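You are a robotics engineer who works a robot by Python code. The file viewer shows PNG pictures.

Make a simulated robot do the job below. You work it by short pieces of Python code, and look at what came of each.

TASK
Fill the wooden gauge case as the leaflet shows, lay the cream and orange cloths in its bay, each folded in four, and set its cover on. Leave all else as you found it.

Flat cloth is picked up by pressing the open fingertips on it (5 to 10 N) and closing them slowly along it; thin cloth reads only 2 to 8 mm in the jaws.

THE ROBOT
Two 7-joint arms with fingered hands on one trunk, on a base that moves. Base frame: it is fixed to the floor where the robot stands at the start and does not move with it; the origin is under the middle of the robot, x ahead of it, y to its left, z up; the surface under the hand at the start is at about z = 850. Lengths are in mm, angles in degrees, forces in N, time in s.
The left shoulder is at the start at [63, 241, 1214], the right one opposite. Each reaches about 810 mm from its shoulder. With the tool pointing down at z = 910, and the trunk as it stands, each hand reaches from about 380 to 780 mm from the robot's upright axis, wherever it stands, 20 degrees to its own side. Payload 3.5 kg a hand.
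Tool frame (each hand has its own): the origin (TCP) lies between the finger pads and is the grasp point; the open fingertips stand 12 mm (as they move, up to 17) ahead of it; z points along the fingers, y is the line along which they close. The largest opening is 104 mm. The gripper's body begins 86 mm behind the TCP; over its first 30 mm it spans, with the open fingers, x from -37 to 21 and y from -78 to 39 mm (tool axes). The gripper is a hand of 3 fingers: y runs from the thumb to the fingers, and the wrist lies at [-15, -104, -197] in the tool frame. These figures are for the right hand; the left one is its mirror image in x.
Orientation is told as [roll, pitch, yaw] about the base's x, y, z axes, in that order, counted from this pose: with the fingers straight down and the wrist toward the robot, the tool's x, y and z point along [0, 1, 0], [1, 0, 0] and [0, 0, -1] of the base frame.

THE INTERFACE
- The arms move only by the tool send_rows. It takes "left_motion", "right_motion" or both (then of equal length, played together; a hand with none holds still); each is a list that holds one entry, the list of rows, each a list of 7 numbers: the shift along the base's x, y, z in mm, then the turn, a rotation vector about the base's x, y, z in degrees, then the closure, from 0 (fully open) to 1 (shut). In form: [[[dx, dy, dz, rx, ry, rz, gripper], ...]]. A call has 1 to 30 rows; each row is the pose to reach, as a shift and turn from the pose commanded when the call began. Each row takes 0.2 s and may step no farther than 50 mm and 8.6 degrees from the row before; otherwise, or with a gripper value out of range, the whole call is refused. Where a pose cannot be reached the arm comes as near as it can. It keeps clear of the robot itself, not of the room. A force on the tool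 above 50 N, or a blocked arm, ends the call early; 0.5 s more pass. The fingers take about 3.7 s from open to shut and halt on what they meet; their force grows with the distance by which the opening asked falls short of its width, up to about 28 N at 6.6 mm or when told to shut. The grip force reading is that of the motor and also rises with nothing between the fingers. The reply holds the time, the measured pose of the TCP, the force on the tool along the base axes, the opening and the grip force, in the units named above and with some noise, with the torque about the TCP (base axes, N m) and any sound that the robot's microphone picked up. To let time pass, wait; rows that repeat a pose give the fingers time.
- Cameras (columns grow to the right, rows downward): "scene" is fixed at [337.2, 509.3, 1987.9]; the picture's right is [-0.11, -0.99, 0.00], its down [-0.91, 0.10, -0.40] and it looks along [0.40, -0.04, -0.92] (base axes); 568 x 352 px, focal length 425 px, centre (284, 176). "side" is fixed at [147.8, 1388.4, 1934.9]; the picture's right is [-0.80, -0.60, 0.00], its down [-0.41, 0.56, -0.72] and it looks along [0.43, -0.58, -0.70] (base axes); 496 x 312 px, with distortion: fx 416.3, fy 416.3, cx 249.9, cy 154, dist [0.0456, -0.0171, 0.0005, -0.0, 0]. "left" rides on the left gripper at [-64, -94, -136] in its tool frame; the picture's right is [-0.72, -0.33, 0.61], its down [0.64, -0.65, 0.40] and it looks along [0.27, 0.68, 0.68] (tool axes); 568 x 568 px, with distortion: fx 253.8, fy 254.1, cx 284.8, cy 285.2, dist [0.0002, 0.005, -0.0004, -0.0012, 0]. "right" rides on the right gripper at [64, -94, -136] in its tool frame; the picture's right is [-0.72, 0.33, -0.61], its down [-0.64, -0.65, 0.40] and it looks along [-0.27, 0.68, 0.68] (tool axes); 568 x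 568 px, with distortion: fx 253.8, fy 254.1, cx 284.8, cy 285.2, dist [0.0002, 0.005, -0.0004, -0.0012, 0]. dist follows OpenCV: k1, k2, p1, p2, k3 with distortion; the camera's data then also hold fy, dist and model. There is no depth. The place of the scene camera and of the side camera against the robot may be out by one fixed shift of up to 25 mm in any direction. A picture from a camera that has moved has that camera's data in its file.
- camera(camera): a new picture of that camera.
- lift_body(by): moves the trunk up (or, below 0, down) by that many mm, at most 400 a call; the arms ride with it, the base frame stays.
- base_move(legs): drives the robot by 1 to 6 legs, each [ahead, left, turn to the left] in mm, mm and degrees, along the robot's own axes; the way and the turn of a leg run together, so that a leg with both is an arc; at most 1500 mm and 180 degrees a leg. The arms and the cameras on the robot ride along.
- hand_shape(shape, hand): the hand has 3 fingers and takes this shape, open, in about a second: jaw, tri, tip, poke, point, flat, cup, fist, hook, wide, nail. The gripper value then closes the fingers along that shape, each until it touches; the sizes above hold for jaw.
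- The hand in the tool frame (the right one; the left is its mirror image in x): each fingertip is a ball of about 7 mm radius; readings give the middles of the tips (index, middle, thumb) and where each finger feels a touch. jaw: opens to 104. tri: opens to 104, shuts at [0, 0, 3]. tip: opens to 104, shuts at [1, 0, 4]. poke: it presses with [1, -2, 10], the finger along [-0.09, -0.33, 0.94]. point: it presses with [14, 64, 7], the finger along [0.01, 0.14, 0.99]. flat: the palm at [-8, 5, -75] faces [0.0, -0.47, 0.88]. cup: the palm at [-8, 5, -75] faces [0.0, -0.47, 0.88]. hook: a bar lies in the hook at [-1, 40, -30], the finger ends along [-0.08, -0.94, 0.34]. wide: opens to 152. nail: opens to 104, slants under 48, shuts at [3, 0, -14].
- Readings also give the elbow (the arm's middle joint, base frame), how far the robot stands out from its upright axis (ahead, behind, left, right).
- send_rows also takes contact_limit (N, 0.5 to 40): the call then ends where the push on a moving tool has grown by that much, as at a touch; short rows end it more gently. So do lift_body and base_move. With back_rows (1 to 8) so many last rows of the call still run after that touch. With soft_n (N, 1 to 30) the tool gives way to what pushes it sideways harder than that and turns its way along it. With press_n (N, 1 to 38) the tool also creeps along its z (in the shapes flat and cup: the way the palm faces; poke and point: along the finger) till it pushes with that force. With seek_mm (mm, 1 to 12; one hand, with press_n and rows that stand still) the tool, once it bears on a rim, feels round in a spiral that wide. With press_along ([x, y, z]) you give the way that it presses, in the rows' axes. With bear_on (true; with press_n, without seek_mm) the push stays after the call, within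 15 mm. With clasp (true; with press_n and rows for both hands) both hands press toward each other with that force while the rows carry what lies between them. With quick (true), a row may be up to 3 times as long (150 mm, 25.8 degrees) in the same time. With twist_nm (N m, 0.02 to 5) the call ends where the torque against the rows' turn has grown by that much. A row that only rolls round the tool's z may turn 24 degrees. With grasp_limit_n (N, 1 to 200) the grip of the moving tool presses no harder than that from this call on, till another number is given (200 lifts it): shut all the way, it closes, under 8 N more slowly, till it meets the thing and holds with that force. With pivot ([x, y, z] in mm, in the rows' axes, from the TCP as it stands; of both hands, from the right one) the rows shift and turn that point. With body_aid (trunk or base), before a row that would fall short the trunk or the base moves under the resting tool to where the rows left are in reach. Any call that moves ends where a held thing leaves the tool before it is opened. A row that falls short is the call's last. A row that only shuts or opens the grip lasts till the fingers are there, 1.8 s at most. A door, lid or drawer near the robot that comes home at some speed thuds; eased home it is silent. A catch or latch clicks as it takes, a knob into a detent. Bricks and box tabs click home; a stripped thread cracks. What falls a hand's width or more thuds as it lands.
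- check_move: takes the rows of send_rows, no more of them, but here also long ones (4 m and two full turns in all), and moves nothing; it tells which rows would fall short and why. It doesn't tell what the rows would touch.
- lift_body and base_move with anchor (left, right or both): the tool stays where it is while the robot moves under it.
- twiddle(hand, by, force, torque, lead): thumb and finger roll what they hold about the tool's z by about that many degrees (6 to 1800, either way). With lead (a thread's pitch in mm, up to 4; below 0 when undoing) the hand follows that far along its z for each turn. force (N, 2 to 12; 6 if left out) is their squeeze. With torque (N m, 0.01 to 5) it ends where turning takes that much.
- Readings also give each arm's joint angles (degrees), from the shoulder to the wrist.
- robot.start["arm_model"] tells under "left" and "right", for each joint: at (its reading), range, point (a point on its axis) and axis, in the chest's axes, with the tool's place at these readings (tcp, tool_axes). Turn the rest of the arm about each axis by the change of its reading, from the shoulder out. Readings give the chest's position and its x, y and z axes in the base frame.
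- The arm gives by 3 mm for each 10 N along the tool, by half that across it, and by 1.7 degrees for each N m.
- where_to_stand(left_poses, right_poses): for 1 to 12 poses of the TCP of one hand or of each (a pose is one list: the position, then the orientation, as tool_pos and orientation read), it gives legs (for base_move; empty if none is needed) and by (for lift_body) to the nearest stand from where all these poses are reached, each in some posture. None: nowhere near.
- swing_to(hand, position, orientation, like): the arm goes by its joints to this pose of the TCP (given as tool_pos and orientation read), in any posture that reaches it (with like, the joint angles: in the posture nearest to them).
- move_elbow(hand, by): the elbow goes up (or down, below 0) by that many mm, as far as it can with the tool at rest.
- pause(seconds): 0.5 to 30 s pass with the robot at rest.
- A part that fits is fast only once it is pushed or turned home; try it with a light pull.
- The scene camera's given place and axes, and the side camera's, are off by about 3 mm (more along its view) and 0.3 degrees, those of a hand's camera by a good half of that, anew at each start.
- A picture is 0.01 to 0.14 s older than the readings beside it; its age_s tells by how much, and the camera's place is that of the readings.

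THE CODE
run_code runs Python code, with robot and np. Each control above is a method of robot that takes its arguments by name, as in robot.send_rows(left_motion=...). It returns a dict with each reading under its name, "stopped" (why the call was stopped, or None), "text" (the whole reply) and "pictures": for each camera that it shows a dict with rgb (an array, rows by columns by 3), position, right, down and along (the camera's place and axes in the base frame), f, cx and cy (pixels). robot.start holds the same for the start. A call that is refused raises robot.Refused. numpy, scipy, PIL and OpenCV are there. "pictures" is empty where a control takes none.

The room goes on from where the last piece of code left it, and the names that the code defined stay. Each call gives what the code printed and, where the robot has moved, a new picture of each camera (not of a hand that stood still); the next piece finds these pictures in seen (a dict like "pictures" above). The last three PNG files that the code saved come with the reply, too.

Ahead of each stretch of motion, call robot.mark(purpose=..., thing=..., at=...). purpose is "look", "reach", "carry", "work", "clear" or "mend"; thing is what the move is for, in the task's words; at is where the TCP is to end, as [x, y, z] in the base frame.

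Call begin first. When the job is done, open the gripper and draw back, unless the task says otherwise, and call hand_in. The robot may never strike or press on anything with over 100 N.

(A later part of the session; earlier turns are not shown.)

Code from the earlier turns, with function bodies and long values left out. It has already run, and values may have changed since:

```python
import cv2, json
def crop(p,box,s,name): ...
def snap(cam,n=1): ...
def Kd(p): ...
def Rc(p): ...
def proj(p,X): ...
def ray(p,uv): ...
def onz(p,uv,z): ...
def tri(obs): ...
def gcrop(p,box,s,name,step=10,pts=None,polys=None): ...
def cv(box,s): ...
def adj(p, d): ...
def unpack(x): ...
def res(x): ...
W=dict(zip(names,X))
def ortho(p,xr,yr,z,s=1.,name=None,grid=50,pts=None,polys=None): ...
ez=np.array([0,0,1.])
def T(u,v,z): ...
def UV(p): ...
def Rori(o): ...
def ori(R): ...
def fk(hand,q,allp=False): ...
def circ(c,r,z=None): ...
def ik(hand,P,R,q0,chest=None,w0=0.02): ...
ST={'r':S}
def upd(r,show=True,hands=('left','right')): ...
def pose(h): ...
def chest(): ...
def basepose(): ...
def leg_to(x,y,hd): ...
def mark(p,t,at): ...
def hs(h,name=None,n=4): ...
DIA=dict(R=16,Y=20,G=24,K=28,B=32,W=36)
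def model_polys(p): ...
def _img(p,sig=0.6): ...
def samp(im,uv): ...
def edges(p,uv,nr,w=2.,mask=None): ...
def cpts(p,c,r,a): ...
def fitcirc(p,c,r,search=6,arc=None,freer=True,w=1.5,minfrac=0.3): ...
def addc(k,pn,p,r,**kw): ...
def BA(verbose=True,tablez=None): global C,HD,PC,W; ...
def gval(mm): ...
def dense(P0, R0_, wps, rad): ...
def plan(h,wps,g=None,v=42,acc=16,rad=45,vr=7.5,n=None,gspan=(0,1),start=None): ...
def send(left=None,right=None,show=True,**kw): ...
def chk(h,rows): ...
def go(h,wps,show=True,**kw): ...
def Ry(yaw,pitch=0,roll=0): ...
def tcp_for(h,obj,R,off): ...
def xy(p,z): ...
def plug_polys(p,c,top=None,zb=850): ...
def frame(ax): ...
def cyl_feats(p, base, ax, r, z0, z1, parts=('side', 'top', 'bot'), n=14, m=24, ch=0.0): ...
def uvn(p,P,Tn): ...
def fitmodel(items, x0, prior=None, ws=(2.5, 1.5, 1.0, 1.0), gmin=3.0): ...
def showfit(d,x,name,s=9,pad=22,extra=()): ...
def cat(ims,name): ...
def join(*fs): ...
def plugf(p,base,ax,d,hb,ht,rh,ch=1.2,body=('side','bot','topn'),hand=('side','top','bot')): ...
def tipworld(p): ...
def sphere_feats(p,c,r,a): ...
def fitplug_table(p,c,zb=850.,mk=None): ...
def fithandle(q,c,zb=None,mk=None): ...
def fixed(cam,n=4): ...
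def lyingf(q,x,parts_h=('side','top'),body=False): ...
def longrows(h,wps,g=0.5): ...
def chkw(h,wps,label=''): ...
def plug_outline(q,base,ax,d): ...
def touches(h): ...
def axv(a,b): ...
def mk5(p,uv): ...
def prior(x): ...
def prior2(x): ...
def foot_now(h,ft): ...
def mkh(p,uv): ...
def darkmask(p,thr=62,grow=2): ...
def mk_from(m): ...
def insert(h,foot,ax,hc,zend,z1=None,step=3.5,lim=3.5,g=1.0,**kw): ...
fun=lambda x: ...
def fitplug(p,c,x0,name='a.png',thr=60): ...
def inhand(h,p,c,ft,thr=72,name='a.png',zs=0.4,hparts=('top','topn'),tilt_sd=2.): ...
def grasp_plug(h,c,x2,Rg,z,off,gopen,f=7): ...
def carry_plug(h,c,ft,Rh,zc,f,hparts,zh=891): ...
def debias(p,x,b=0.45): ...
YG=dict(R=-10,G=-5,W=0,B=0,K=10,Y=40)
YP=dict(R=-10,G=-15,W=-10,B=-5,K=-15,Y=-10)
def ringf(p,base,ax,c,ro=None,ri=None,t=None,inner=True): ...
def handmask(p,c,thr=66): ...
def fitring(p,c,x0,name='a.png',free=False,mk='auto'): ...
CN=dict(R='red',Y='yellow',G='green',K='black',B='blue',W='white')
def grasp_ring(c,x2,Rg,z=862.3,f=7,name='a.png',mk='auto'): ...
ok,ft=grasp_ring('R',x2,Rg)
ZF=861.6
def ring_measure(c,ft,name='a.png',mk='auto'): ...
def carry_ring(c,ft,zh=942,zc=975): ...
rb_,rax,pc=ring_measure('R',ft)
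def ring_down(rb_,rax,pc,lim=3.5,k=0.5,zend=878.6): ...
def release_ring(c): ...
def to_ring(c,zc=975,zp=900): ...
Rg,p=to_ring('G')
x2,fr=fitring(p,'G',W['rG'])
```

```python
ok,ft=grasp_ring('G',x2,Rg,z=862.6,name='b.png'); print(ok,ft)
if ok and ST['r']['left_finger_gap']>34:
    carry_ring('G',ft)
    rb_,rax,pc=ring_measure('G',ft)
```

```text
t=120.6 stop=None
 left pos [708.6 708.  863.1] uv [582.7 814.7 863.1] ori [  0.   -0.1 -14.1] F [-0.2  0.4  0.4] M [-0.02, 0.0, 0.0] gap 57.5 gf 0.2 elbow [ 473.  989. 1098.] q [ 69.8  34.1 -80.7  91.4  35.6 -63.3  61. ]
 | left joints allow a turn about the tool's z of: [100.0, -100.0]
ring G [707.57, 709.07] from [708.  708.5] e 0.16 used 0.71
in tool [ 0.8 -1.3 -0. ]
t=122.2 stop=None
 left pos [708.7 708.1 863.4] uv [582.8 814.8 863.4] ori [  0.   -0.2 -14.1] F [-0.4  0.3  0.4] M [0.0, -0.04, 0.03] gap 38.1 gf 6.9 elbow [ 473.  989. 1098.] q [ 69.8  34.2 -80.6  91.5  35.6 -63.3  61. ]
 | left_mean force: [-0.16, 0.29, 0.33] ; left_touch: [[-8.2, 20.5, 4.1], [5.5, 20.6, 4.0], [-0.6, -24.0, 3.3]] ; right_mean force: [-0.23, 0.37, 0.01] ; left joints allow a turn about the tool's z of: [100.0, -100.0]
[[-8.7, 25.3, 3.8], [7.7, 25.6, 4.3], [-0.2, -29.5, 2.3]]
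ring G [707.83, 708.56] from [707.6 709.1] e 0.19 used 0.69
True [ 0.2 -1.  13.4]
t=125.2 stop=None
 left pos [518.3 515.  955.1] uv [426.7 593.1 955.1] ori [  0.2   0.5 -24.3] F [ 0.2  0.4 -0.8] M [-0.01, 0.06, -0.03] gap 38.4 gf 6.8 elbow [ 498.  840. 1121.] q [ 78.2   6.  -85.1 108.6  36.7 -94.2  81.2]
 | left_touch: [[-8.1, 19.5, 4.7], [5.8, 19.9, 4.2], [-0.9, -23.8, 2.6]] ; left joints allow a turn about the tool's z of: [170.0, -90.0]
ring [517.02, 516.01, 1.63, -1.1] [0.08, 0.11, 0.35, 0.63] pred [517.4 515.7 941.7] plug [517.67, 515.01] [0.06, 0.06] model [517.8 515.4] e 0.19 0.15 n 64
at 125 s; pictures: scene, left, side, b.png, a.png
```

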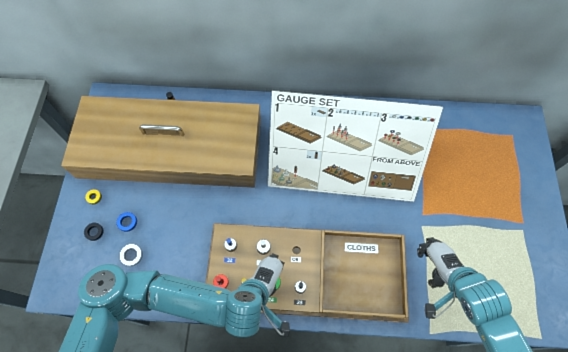

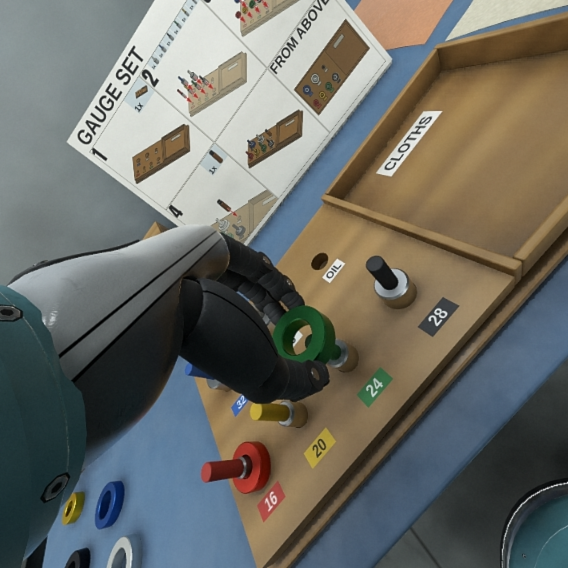

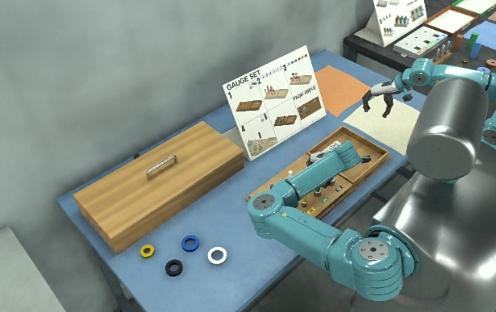

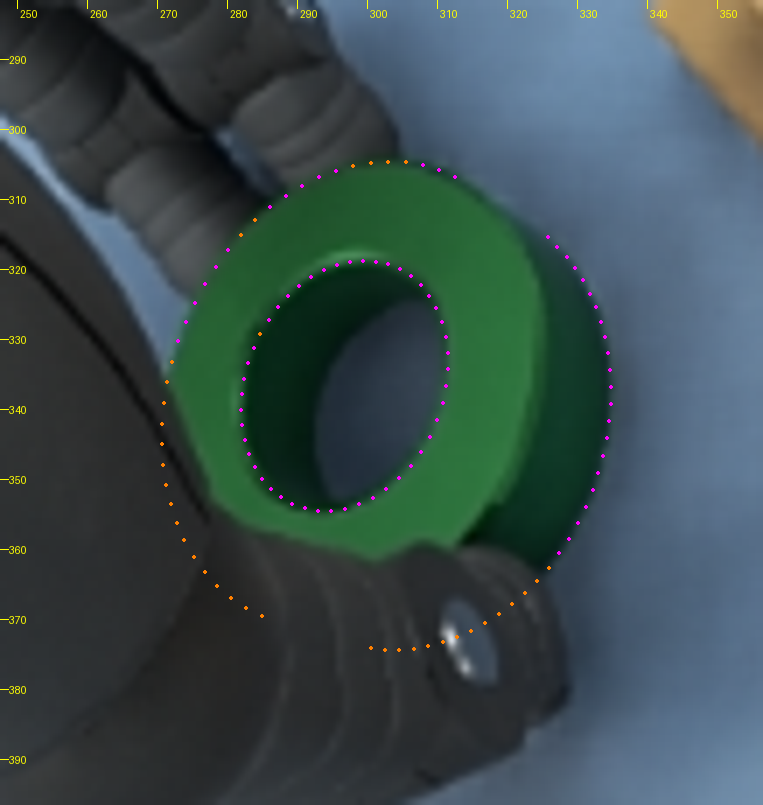

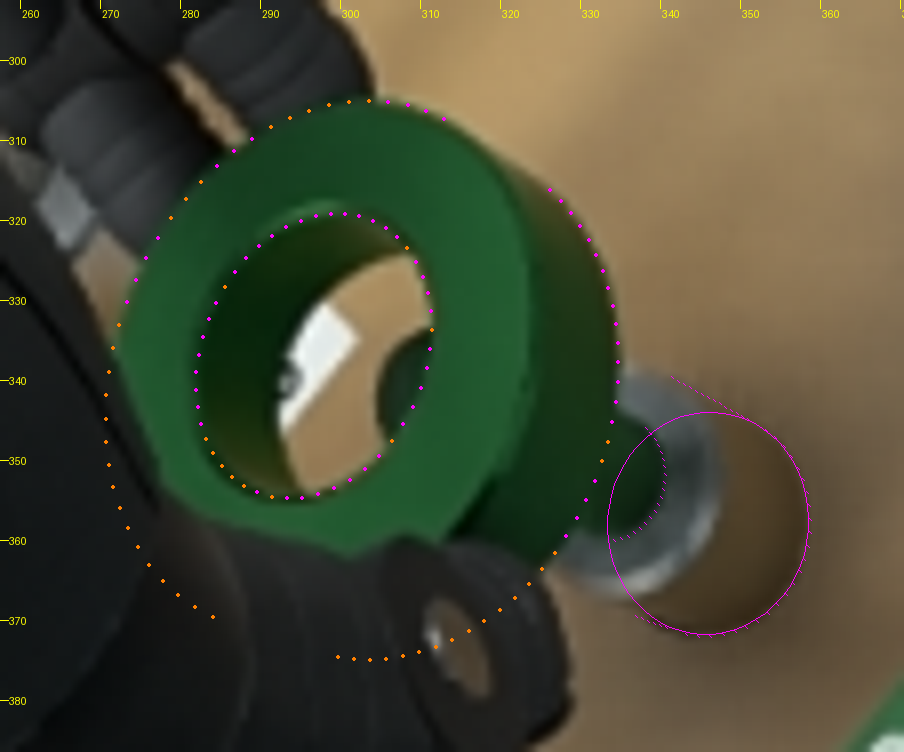

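```python
f=ring_down(rb_,rax,pc,k=0.3,zend=879.0)
p=hs('left'); gcrop(p,(250,290,370,400),7,'a.png',10,polys=plug_outline(p,xy(pc,ZF),ez,24)[1:])
```

```text
t=129.0 stop=None
 left pos [519.4 513.4 892.9] uv [428.1 591.7 892.9] ori [ -0.1  -0.5 -24.6] F [-0.9  0.6  1.2] M [0.03, -0.09, 0.04] gap 38.8 gf 7.1 elbow [ 488.  845. 1090.] q [ 72.8   6.6 -91.4 105.   28.7 -87.3  83. ]
 | left_touch: [[-7.9, 20.1, 4.3], [6.2, 19.1, 3.4], [0.1, -24.0, 3.2]] ; left joints allow a turn about the tool's z of: [160.0, -90.0]
foot now [518.3 514.3 879.5]
at 129 s; pictures: scene, left, side, a.png
```

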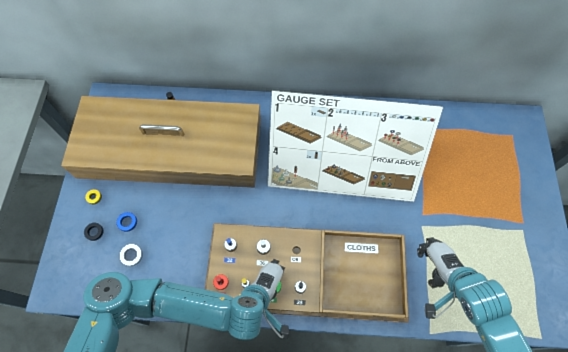

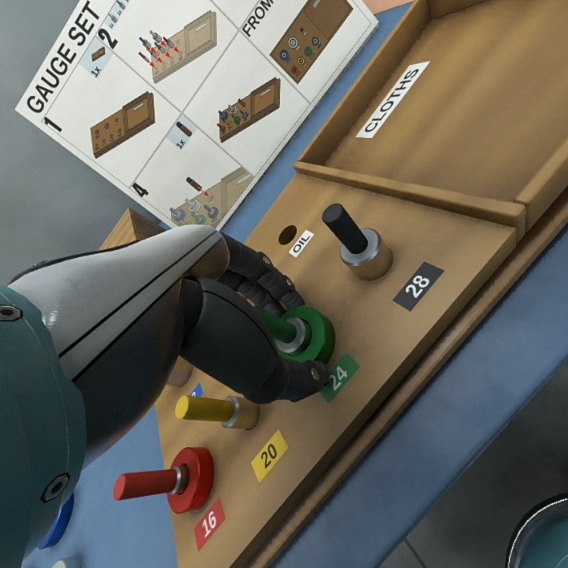

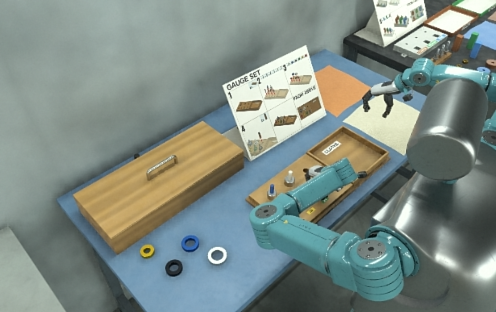

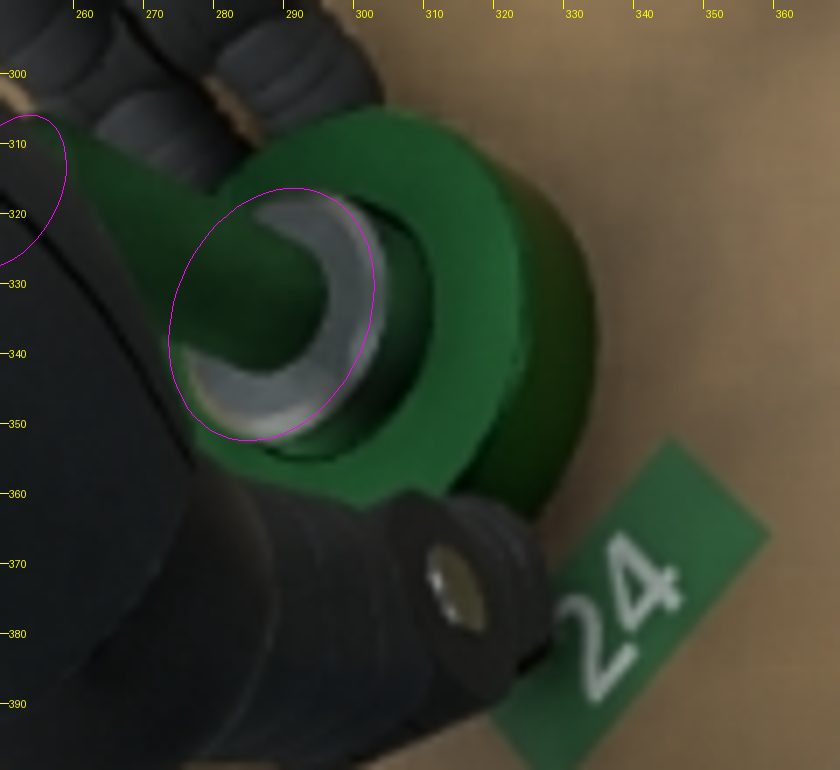

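```python
release_ring('G')
Rg,p=to_ring('W'); x2,fr=fitring(p,'W',W['rW'])
```

```text
t=133.5 stop=None
 left pos [643.9 887.7 899.6] uv [489.4 981.4 899.6] ori [-0.1  0.  -9.7] F [0.1 0.6 0.6] M [-0.05, 0.06, -0.03] gap 71.7 gf 0.0 elbow [ 373. 1134. 1155.] q [ 67.7  69.8 -79.5 117.1  41.5 -57.   59.8]
 | left joints allow a turn about the tool's z of: [200.0, -130.0]
ring W [643.59, 888.07] from [643.6 887.8] e 0.19 used 0.78
at 134 s; pictures: scene, left, side, a.png
```

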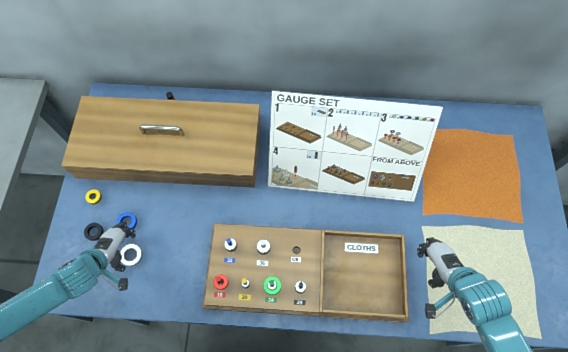

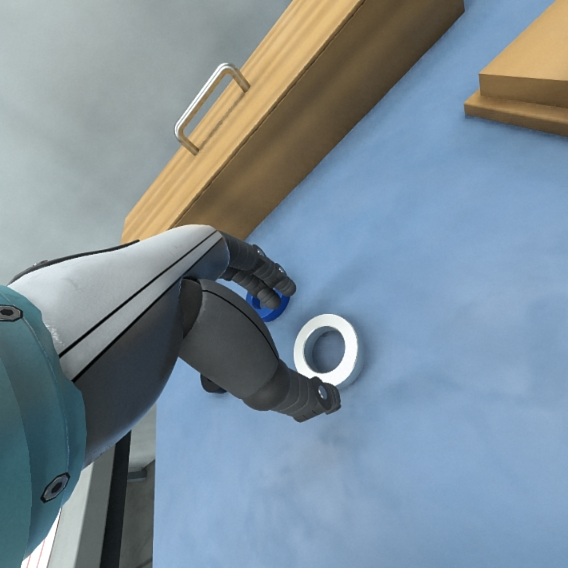

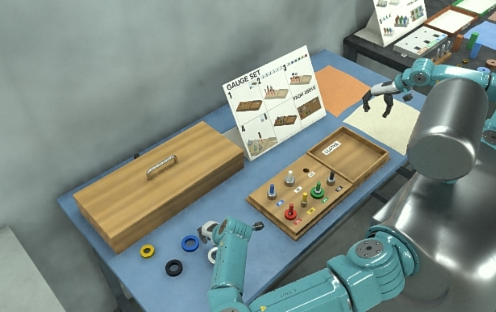

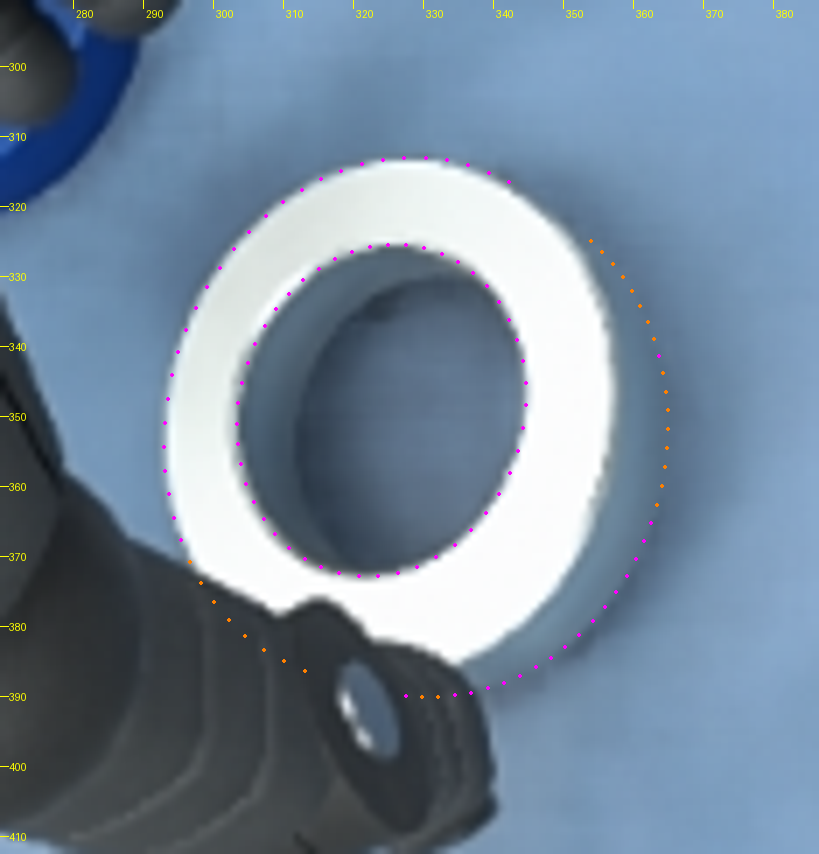

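```python
ok,ft=grasp_ring('W',x2,Rg,z=862.6,name=None); print(ok,ft)
if ok and ST['r']['left_finger_gap']>44:
    carry_ring('W',ft)
    rb_,rax,pc=ring_measure('W',ft)
```

```text
t=134.8 stop=None
 left pos [643.6 888.2 862.7] uv [489.  981.8 862.7] ori [-0.1  0.1 -9.2] F [0.4 0.7 0.8] M [-0.05, 0.12, -0.06] gap 68.3 gf 0.0 elbow [ 375. 1129. 1140.] q [ 63.2  67.7 -80.6 113.8  35.8 -53.6  62.9]
 | left joints allow a turn about the tool's z of: [30.0, -130.0]
ring W [643.04, 888.39] from [643.6 888.1] e 0.23 used 0.54
in tool [ 0.1 -0.6  0. ]
t=136.2 stop=None
 left pos [643.4 888.2 863. ] uv [488.8 981.8 863. ] ori [ 0.   0.  -9.2] F [0.1 0.6 1.1] M [-0.03, 0.11, -0.03] gap 51.0 gf 7.0 elbow [ 375. 1129. 1140.] q [ 63.2  67.7 -80.6 113.9  35.7 -53.6  62.9]
 | left_mean force: [0.11, 0.73, 0.8] ; left_touch: [[-6.6, 26.4, 4.6], [7.3, 26.6, 4.0], [1.0, -29.2, 3.0]] ; right_mean force: [-0.14, 0.4, 0.19] ; left joints allow a turn about the tool's z of: [30.0, -130.0]
[[-8.7, 31.4, 4.3], [7.3, 33.3, 4.1], [-0.2, -34.0, 3.0]]
ring W [643.87, 888.31] from [643.  888.4] e 0.16 used 0.54
True [ 0.2  0.4 13. ]
t=139.7 stop=None
 left pos [619.6 527.9 955.1] uv [524.5 622.5 955.1] ori [  0.3  -0.2 -19.2] F [ 0.   0.3 -1.8] M [-0.05, -0.01, -0.01] gap 51.0 gf 7.1 elbow [ 505.  855. 1135.] q [ 81.    8.9 -83.   92.9  39.1 -83.8  72.6]
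 | left_touch: [[-6.4, 27.4, 4.0], [7.3, 27.1, 3.9], [0.6, -28.2, 3.2]] ; left joints allow a turn about the tool's z of: [120.0, -80.0]
ring [620.17, 528.28, -0.76, -1.36] [0.08, 0.17, 0.27, 0.74] pred [620.1 528.  942.1] plug [620.19, 528.21] [0.07, 0.08] model [619.5 528.6] e 0.22 0.14 n 37
at 140 s; pictures: scene, left, side, a.png
```

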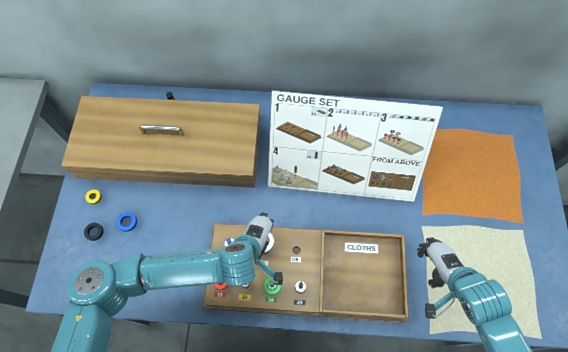

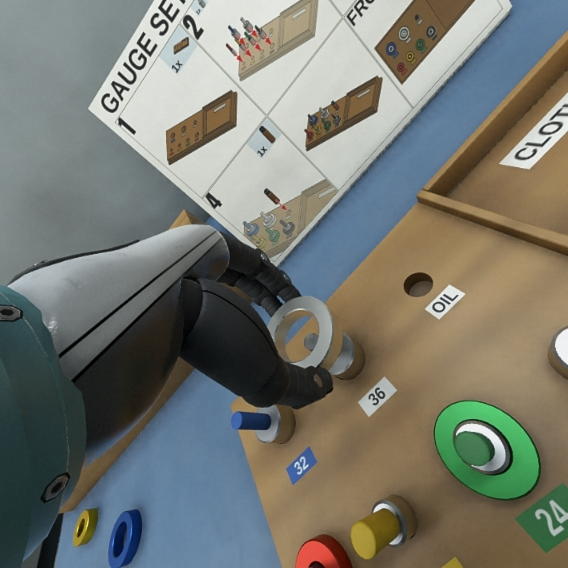

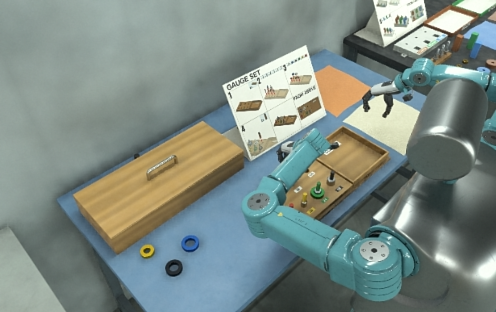

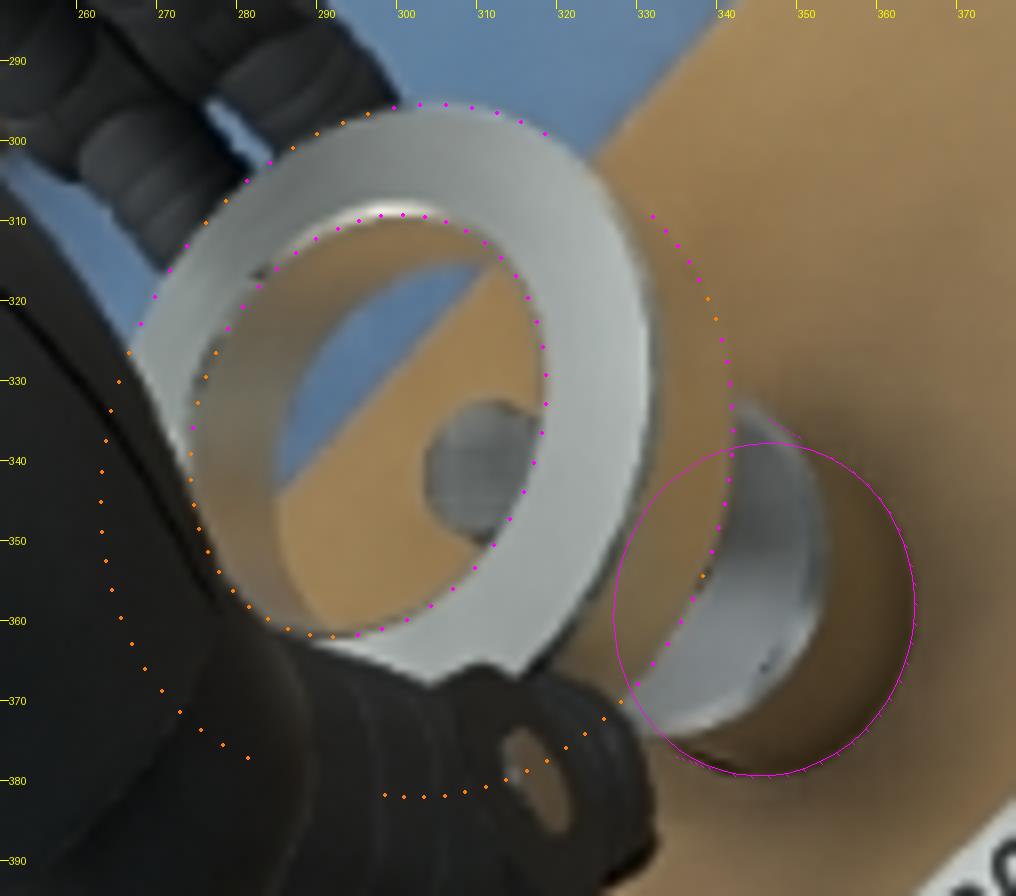

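```python
f=ring_down(rb_,rax,pc+[-0.4,0.2,0],k=0.3,zend=879.0)
p=hs('left'); gcrop(p,(250,290,370,400),7,'b.png',10)
if f[2]<881:
    release_ring('W')
    Rg,p=to_ring('B'); x2,fr=fitring(p,'B',W['rB'])
```

```text
t=143.9 stop=stopped in row 17 (left hand): the force on the tool changed by as much as was asked; the commanded pose now lies on the row's line, as far along as the tool got
 left pos [619.4 528.4 893.1] uv [524.2 622.9 893.1] ori [ -0.3   0.2 -19.2] F [0.6 0.1 0.2] M [0.05, 0.11, -0.02] gap 50.3 gf 6.9 elbow [ 495.  855. 1105.] q [ 75.1   8.8 -86.9  88.8  33.6 -77.1  74.1]
 | left_touch: [[-7.0, 27.0, 4.2], [7.6, 26.0, 3.8], [1.7, -28.8, 2.8]] ; left joints allow a turn about the tool's z of: [110.0, -80.0] ; stopped in row 17 (left hand): the force on the tool changed by as much as was asked; the commanded pose now lies on the row's line, as far along as the tool got
foot now [619.8 528.7 880.1]
t=148.5 stop=None
 left pos [739.4 904.1 899.4] uv [ 580.9 1013.2  899.4] ori [-0.2  0.  -9.9] F [0.4 0.4 0.9] M [0.0, 0.12, -0.04] gap 70.7 gf 0.1 elbow [ 415. 1099. 1144.] q [ 71.7  59.2 -77.3  92.   53.3 -51.1  41.7]
 | left joints allow a turn about the tool's z of: [80.0, -130.0]
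ring B [739.86, 903.7] from [739.4 903.3] e 0.21 used 0.92
at 149 s; pictures: scene, left, side, b.png, a.png
```

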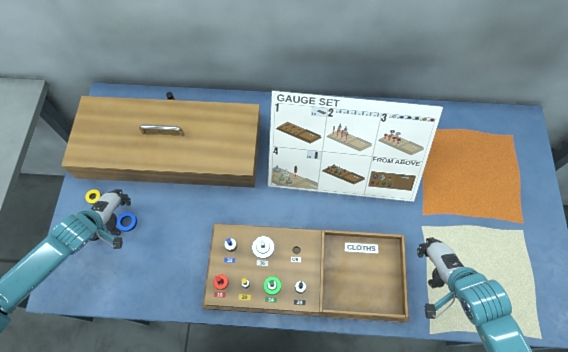

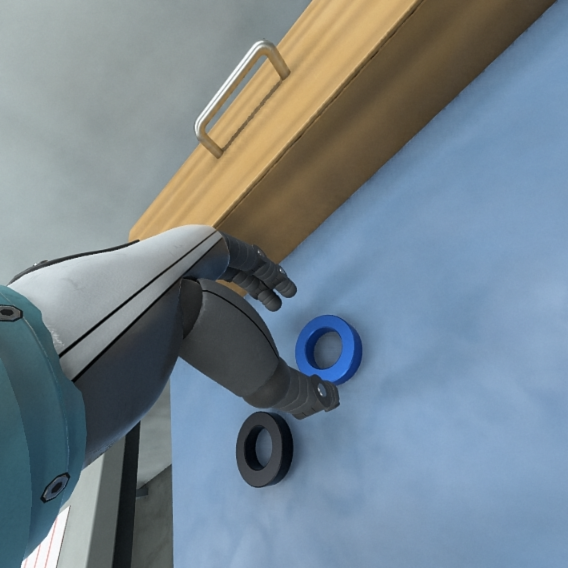

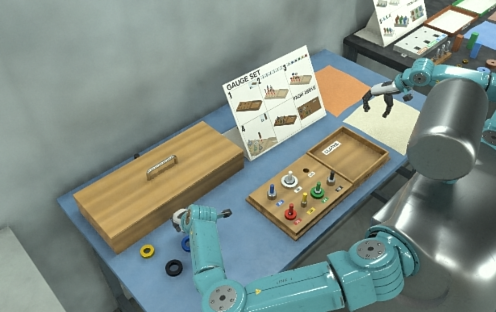

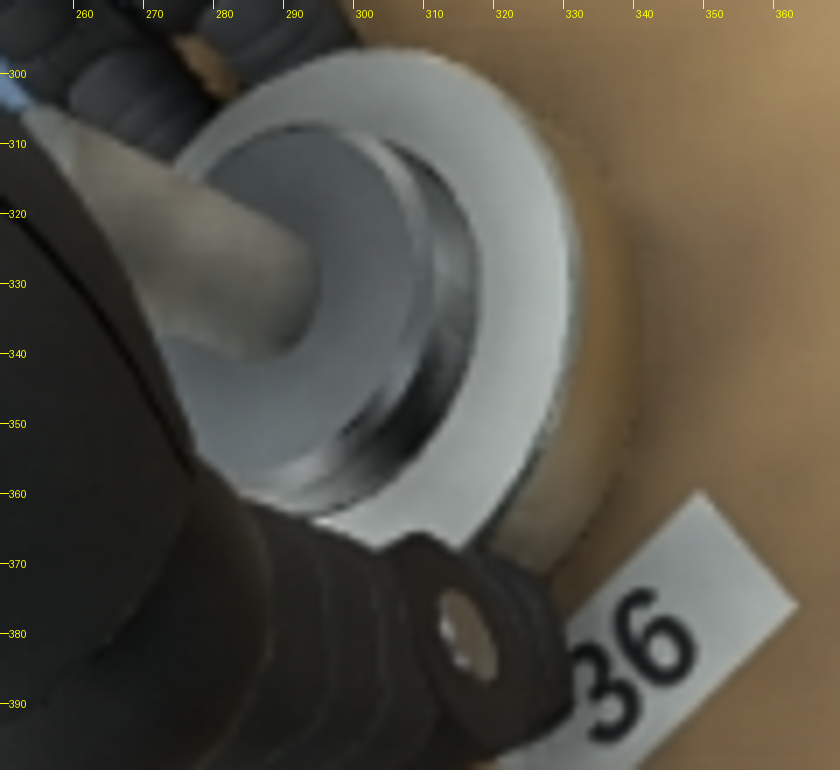

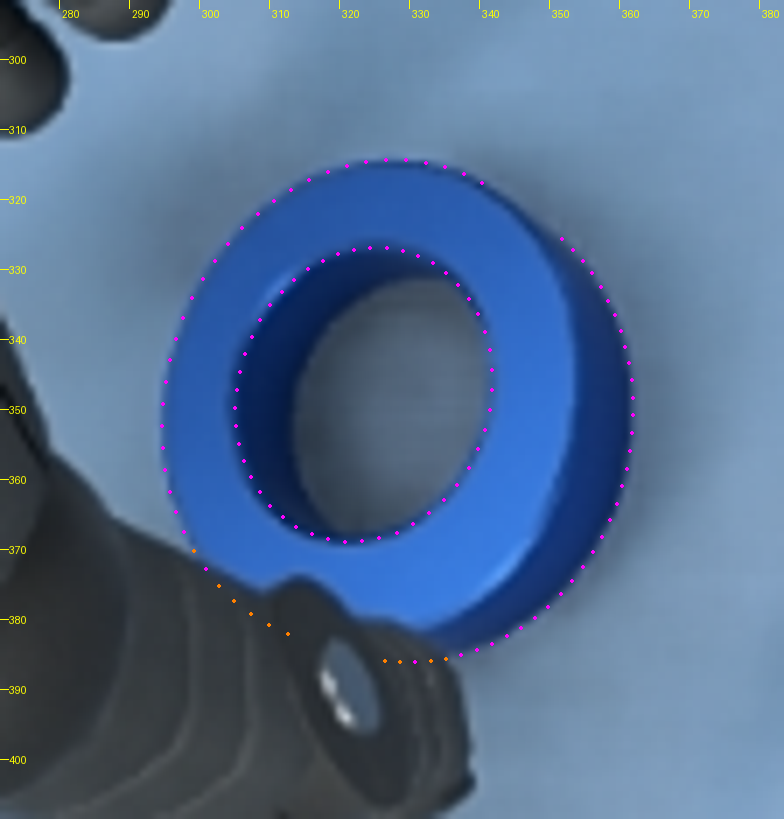

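```python
mask_hover=darkmask(p,66)
ok,ft=grasp_ring('B',x2,Rg,z=862.6,name=None); print(ok,ft)
if ok and ST['r']['left_finger_gap']>40:
    carry_ring('B',ft)
    rb_,rax,pc=ring_measure('B',ft)
    mask_held=darkmask(hs('left'),66)
```

```text
t=149.8 stop=None
 left pos [740.3 902.8 862.7] uv [ 582.  1012.1  862.7] ori [ 0.3  0.  -9.5] F [-0.2  0.2  0.9] M [0.01, 0.04, 0.0] gap 66.0 gf 0.0 elbow [ 418. 1090. 1128.] q [ 68.   56.8 -78.   88.6  49.  -47.7  43.9]
 | left joints allow a turn about the tool's z of: [80.0, -120.0]
ring B [739.0, 903.7] from [739.9 903.7] e 0.16 used 0.72
in tool [ 0.7 -1.4  0. ]
t=151.5 stop=None
 left pos [740.4 903.2 863. ] uv [ 582.1 1012.5  863. ] ori [ 0.3  0.  -9.5] F [0.1 0.6 1. ] M [-0.05, 0.09, -0.04] gap 46.6 gf 6.7 elbow [ 418. 1091. 1129.] q [ 68.   56.9 -78.   88.6  49.  -47.7  43.9]
 | left_mean force: [0.09, 0.4, 0.93] ; left_touch: [[-8.4, 23.3, 3.7], [5.8, 24.1, 3.8], [-0.7, -29.1, 2.5]] ; right_mean force: [-0.17, 0.46, 0.25] ; left joints allow a turn about the tool's z of: [80.0, -120.0]
[[-8.2, 28.1, 4.2], [8.6, 28.1, 4.1], [-0.5, -33.7, 2.2]]
ring B [738.16, 903.87] from [739.  903.7] e 0.16 used 0.74
True [ 0.2 -2.3 13. ]
t=154.6 stop=None
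 left pos [636.3 613.5 955.2] uv [526.9 709.6 955.2] ori [  0.    0.  -14.2] F [ 0.   0.1 -0.9] M [0.04, 0.04, 0.0] gap 46.2 gf 6.9 elbow [ 501.  931. 1133.] q [ 79.3  23.2 -81.1 104.   39.3 -84.8  73.8]
 | left_touch: [[-8.2, 23.0, 3.7], [6.0, 24.0, 5.0], [0.0, -29.2, 3.0]] ; left joints allow a turn about the tool's z of: [140.0, -120.0]
ring [634.04, 614.43, 0.67, 0.57] [0.08, 0.1, 0.28, 0.46] pred [634.1 614.3 942.2] plug [634.15, 613.99] [0.09, 0.09] model [633.9 614.4] e 0.16 0.18 n 36
at 155 s; pictures: scene, left, side, a.png
```

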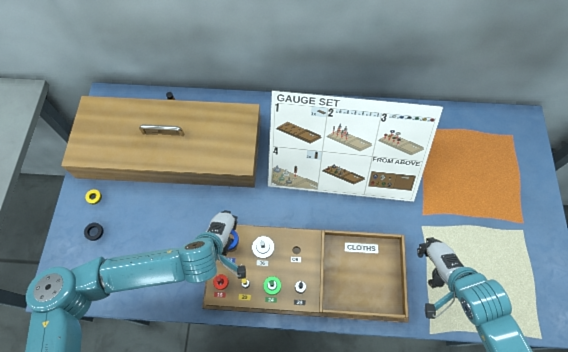

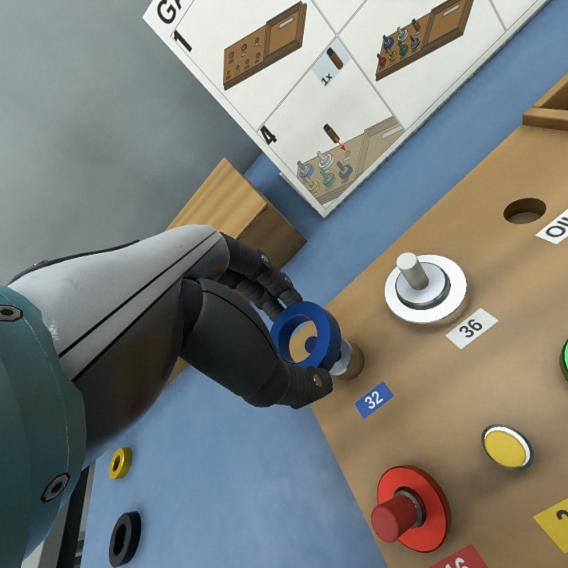

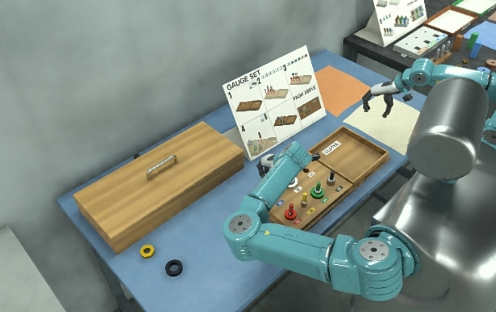

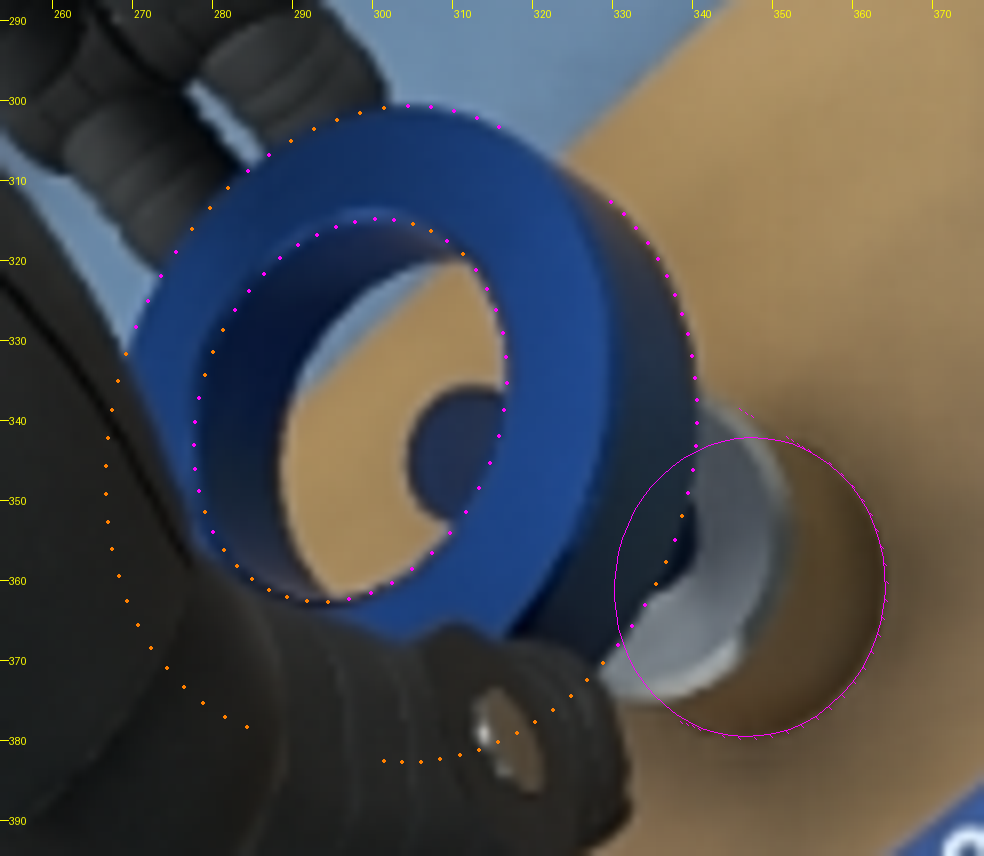

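```python
f=ring_down(rb_,rax,pc+[-0.2,0.1,0],k=0.3,zend=879.0)
p=hs('left'); gcrop(p,(250,290,370,400),6,'b.png',10)
if f[2]<881:
    release_ring('B')
    Rg,p=to_ring('K'); x2,fr=fitring(p,'K',W['rK'],mk=mk_from(mask_hover))
```

```text
t=158.8 stop=stopped in row 17 (left hand): the force on the tool changed by as much as was asked; the commanded pose now lies on the row's line, as far along as the tool got
 left pos [636.3 613.1 893.2] uv [527.  709.3 893.2] ori [  0.    0.  -14.2] F [0.2 0.  1.5] M [0.05, 0.08, 0.0] gap 45.9 gf 7.0 elbow [ 492.  929. 1104.] q [ 73.8  22.6 -85.4  99.9  32.8 -78.5  75.6]
 | left_touch: [[-7.3, 23.1, 3.5], [6.1, 24.3, 3.9], [-1.3, -29.3, 2.8]] ; left joints allow a turn about the tool's z of: [130.0, -110.0] ; stopped in row 17 (left hand): the force on the tool changed by as much as was asked; the commanded pose now lies on the row's line, as far along as the tool got
foot now [634.  614.  880.2]
t=163.6 stop=None
 left pos [719.9 992.9 900.6] uv [ 547.1 1097.6  900.6] ori [0.4 0.  0.6] F [0.  0.7 0.8] M [-0.09, 0.05, -0.05] gap 65.6 gf 0.0 elbow [ 375. 1134. 1161.] q [ 69.4  69.8 -77.   94.5  52.6 -49.6  47. ]
 | left joints allow a turn about the tool's z of: [90.0, -130.0]
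ring K [720.53, 994.35] from [720.  993.3] e 0.20 used 0.88
at 164 s; pictures: scene, left, side, b.png, a.png
```

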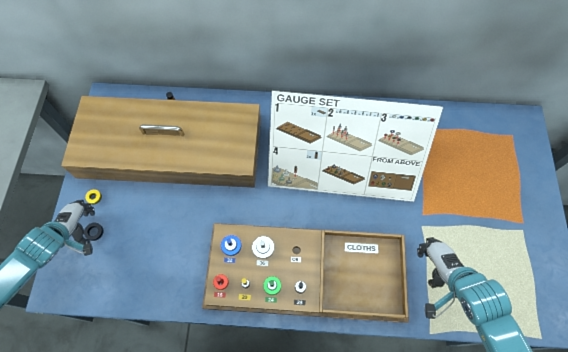

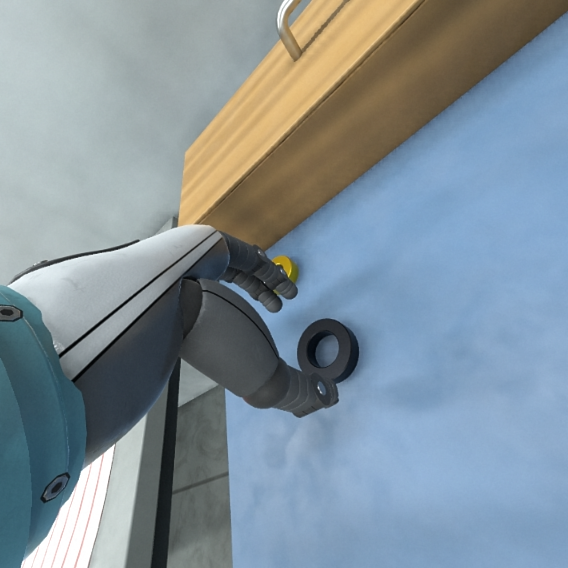

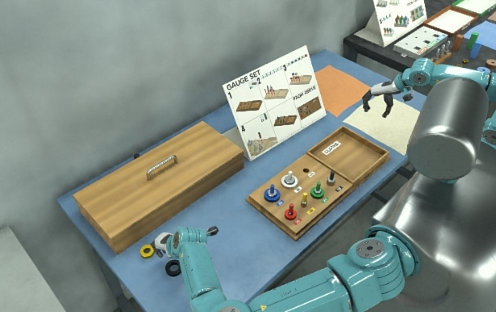

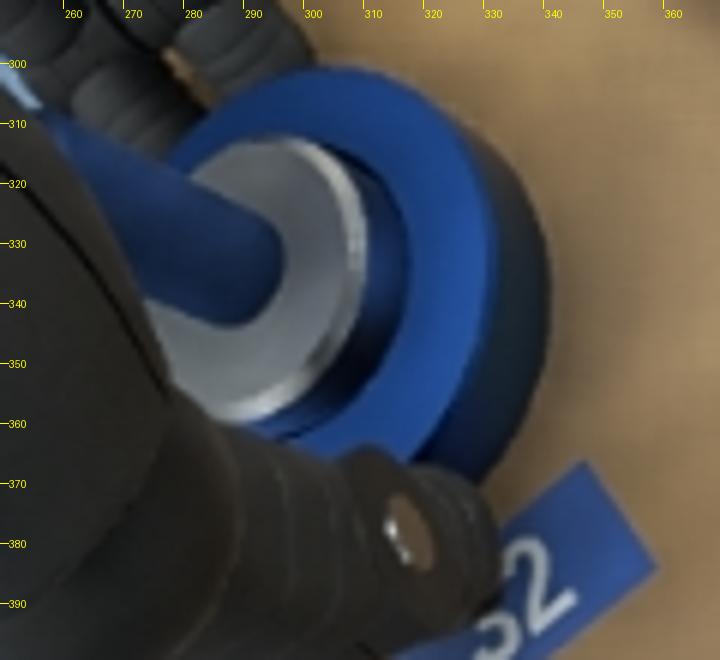

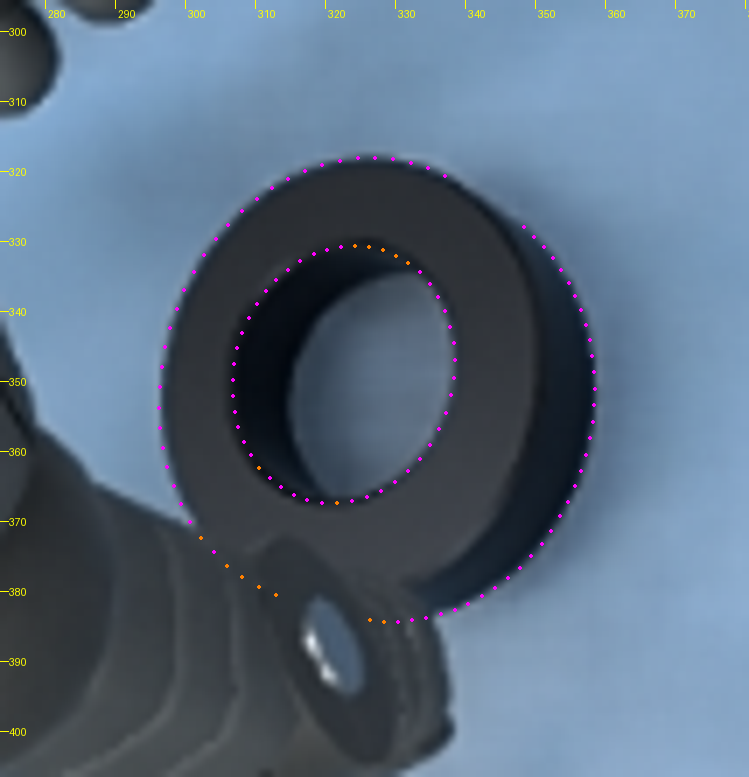

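```python
mh=mk_from(mask_held)
ok,ft=grasp_ring('K',x2,Rg,z=862.6,name='b.png',mk=mh); print(ok,ft)
if ok and ST['r']['left_finger_gap']>36:
    carry_ring('K',ft)
    rb_,rax,pc=ring_measure('K',ft,mk=mh)
```

```text
t=165.0 stop=None
 left pos [721.3 994.6 862.3] uv [ 548.2 1099.5  862.3] ori [-0.2 -0.3  0.6] F [0.3 0.4 1.1] M [-0.03, 0.09, -0.03] gap 61.5 gf 0.1 elbow [ 378. 1128. 1146.] q [ 65.   67.6 -77.7  90.6  49.3 -44.   48.9]
 | left_touch: [-, [12.7, 37.1, 11.9], -] ; left joints allow a turn about the tool's z of: [20.0, -120.0]
ring K [720.3, 994.38] from [720.5 994.4] e 0.18 used 0.63
in tool [-0.2 -1.  -0. ]
t=166.7 stop=None
 left pos [721.3 994.6 862.4] uv [ 548.2 1099.5  862.4] ori [-0.2 -0.3  0.6] F [1.  0.2 0.7] M [-0.03, 0.2, -0.02] gap 42.2 gf 7.2 elbow [ 378. 1128. 1146.] q [ 65.   67.6 -77.7  90.5  49.4 -44.1  48.9]
 | left_mean force: [0.79, 0.57, 1.03] ; left_touch: [[-6.8, 21.9, 4.7], [6.0, 22.0, 4.3], [-1.4, -26.7, 3.8]] ; right_mean force: [-0.22, 0.66, 0.14] ; left joints allow a turn about the tool's z of: [20.0, -120.0]
[[-8.7, 26.7, 4.5], [9.5, 27.4, 3.5], [-0.3, -31.5, 2.7]]
ring K [719.87, 994.58] from [720.3 994.4] e 0.17 used 0.59
True [ 0.  -1.5 12.4]
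t=171.1 stop=None
 left pos [507.1 442.8 954.1] uv [427.5 520.1 954.1] ori [  0.    0.4 -24.7] F [ 0.5  0.3 -0.5] M [0.01, 0.11, -0.03] gap 41.8 gf 6.6 elbow [ 485.  772. 1142.] q [ 82.3  -7.3 -89.1  93.4  39.3 -89.6  83.5]
 | left_touch: [[-6.8, 21.8, 3.5], [6.1, 22.1, 4.2], [-1.4, -25.7, 3.0]] ; left joints allow a turn about the tool's z of: [130.0, -40.0]
ring [505.28, 443.43, 1.03, -0.08] [0.07, 0.09, 0.28, 0.45] pred [505.7 443.5 941.7] plug [506.07, 442.86] [0.08, 0.08] model [505.7 443.4] e 0.16 0.15 n 40
at 171 s; pictures: scene, left, side, b.png, a.png
```

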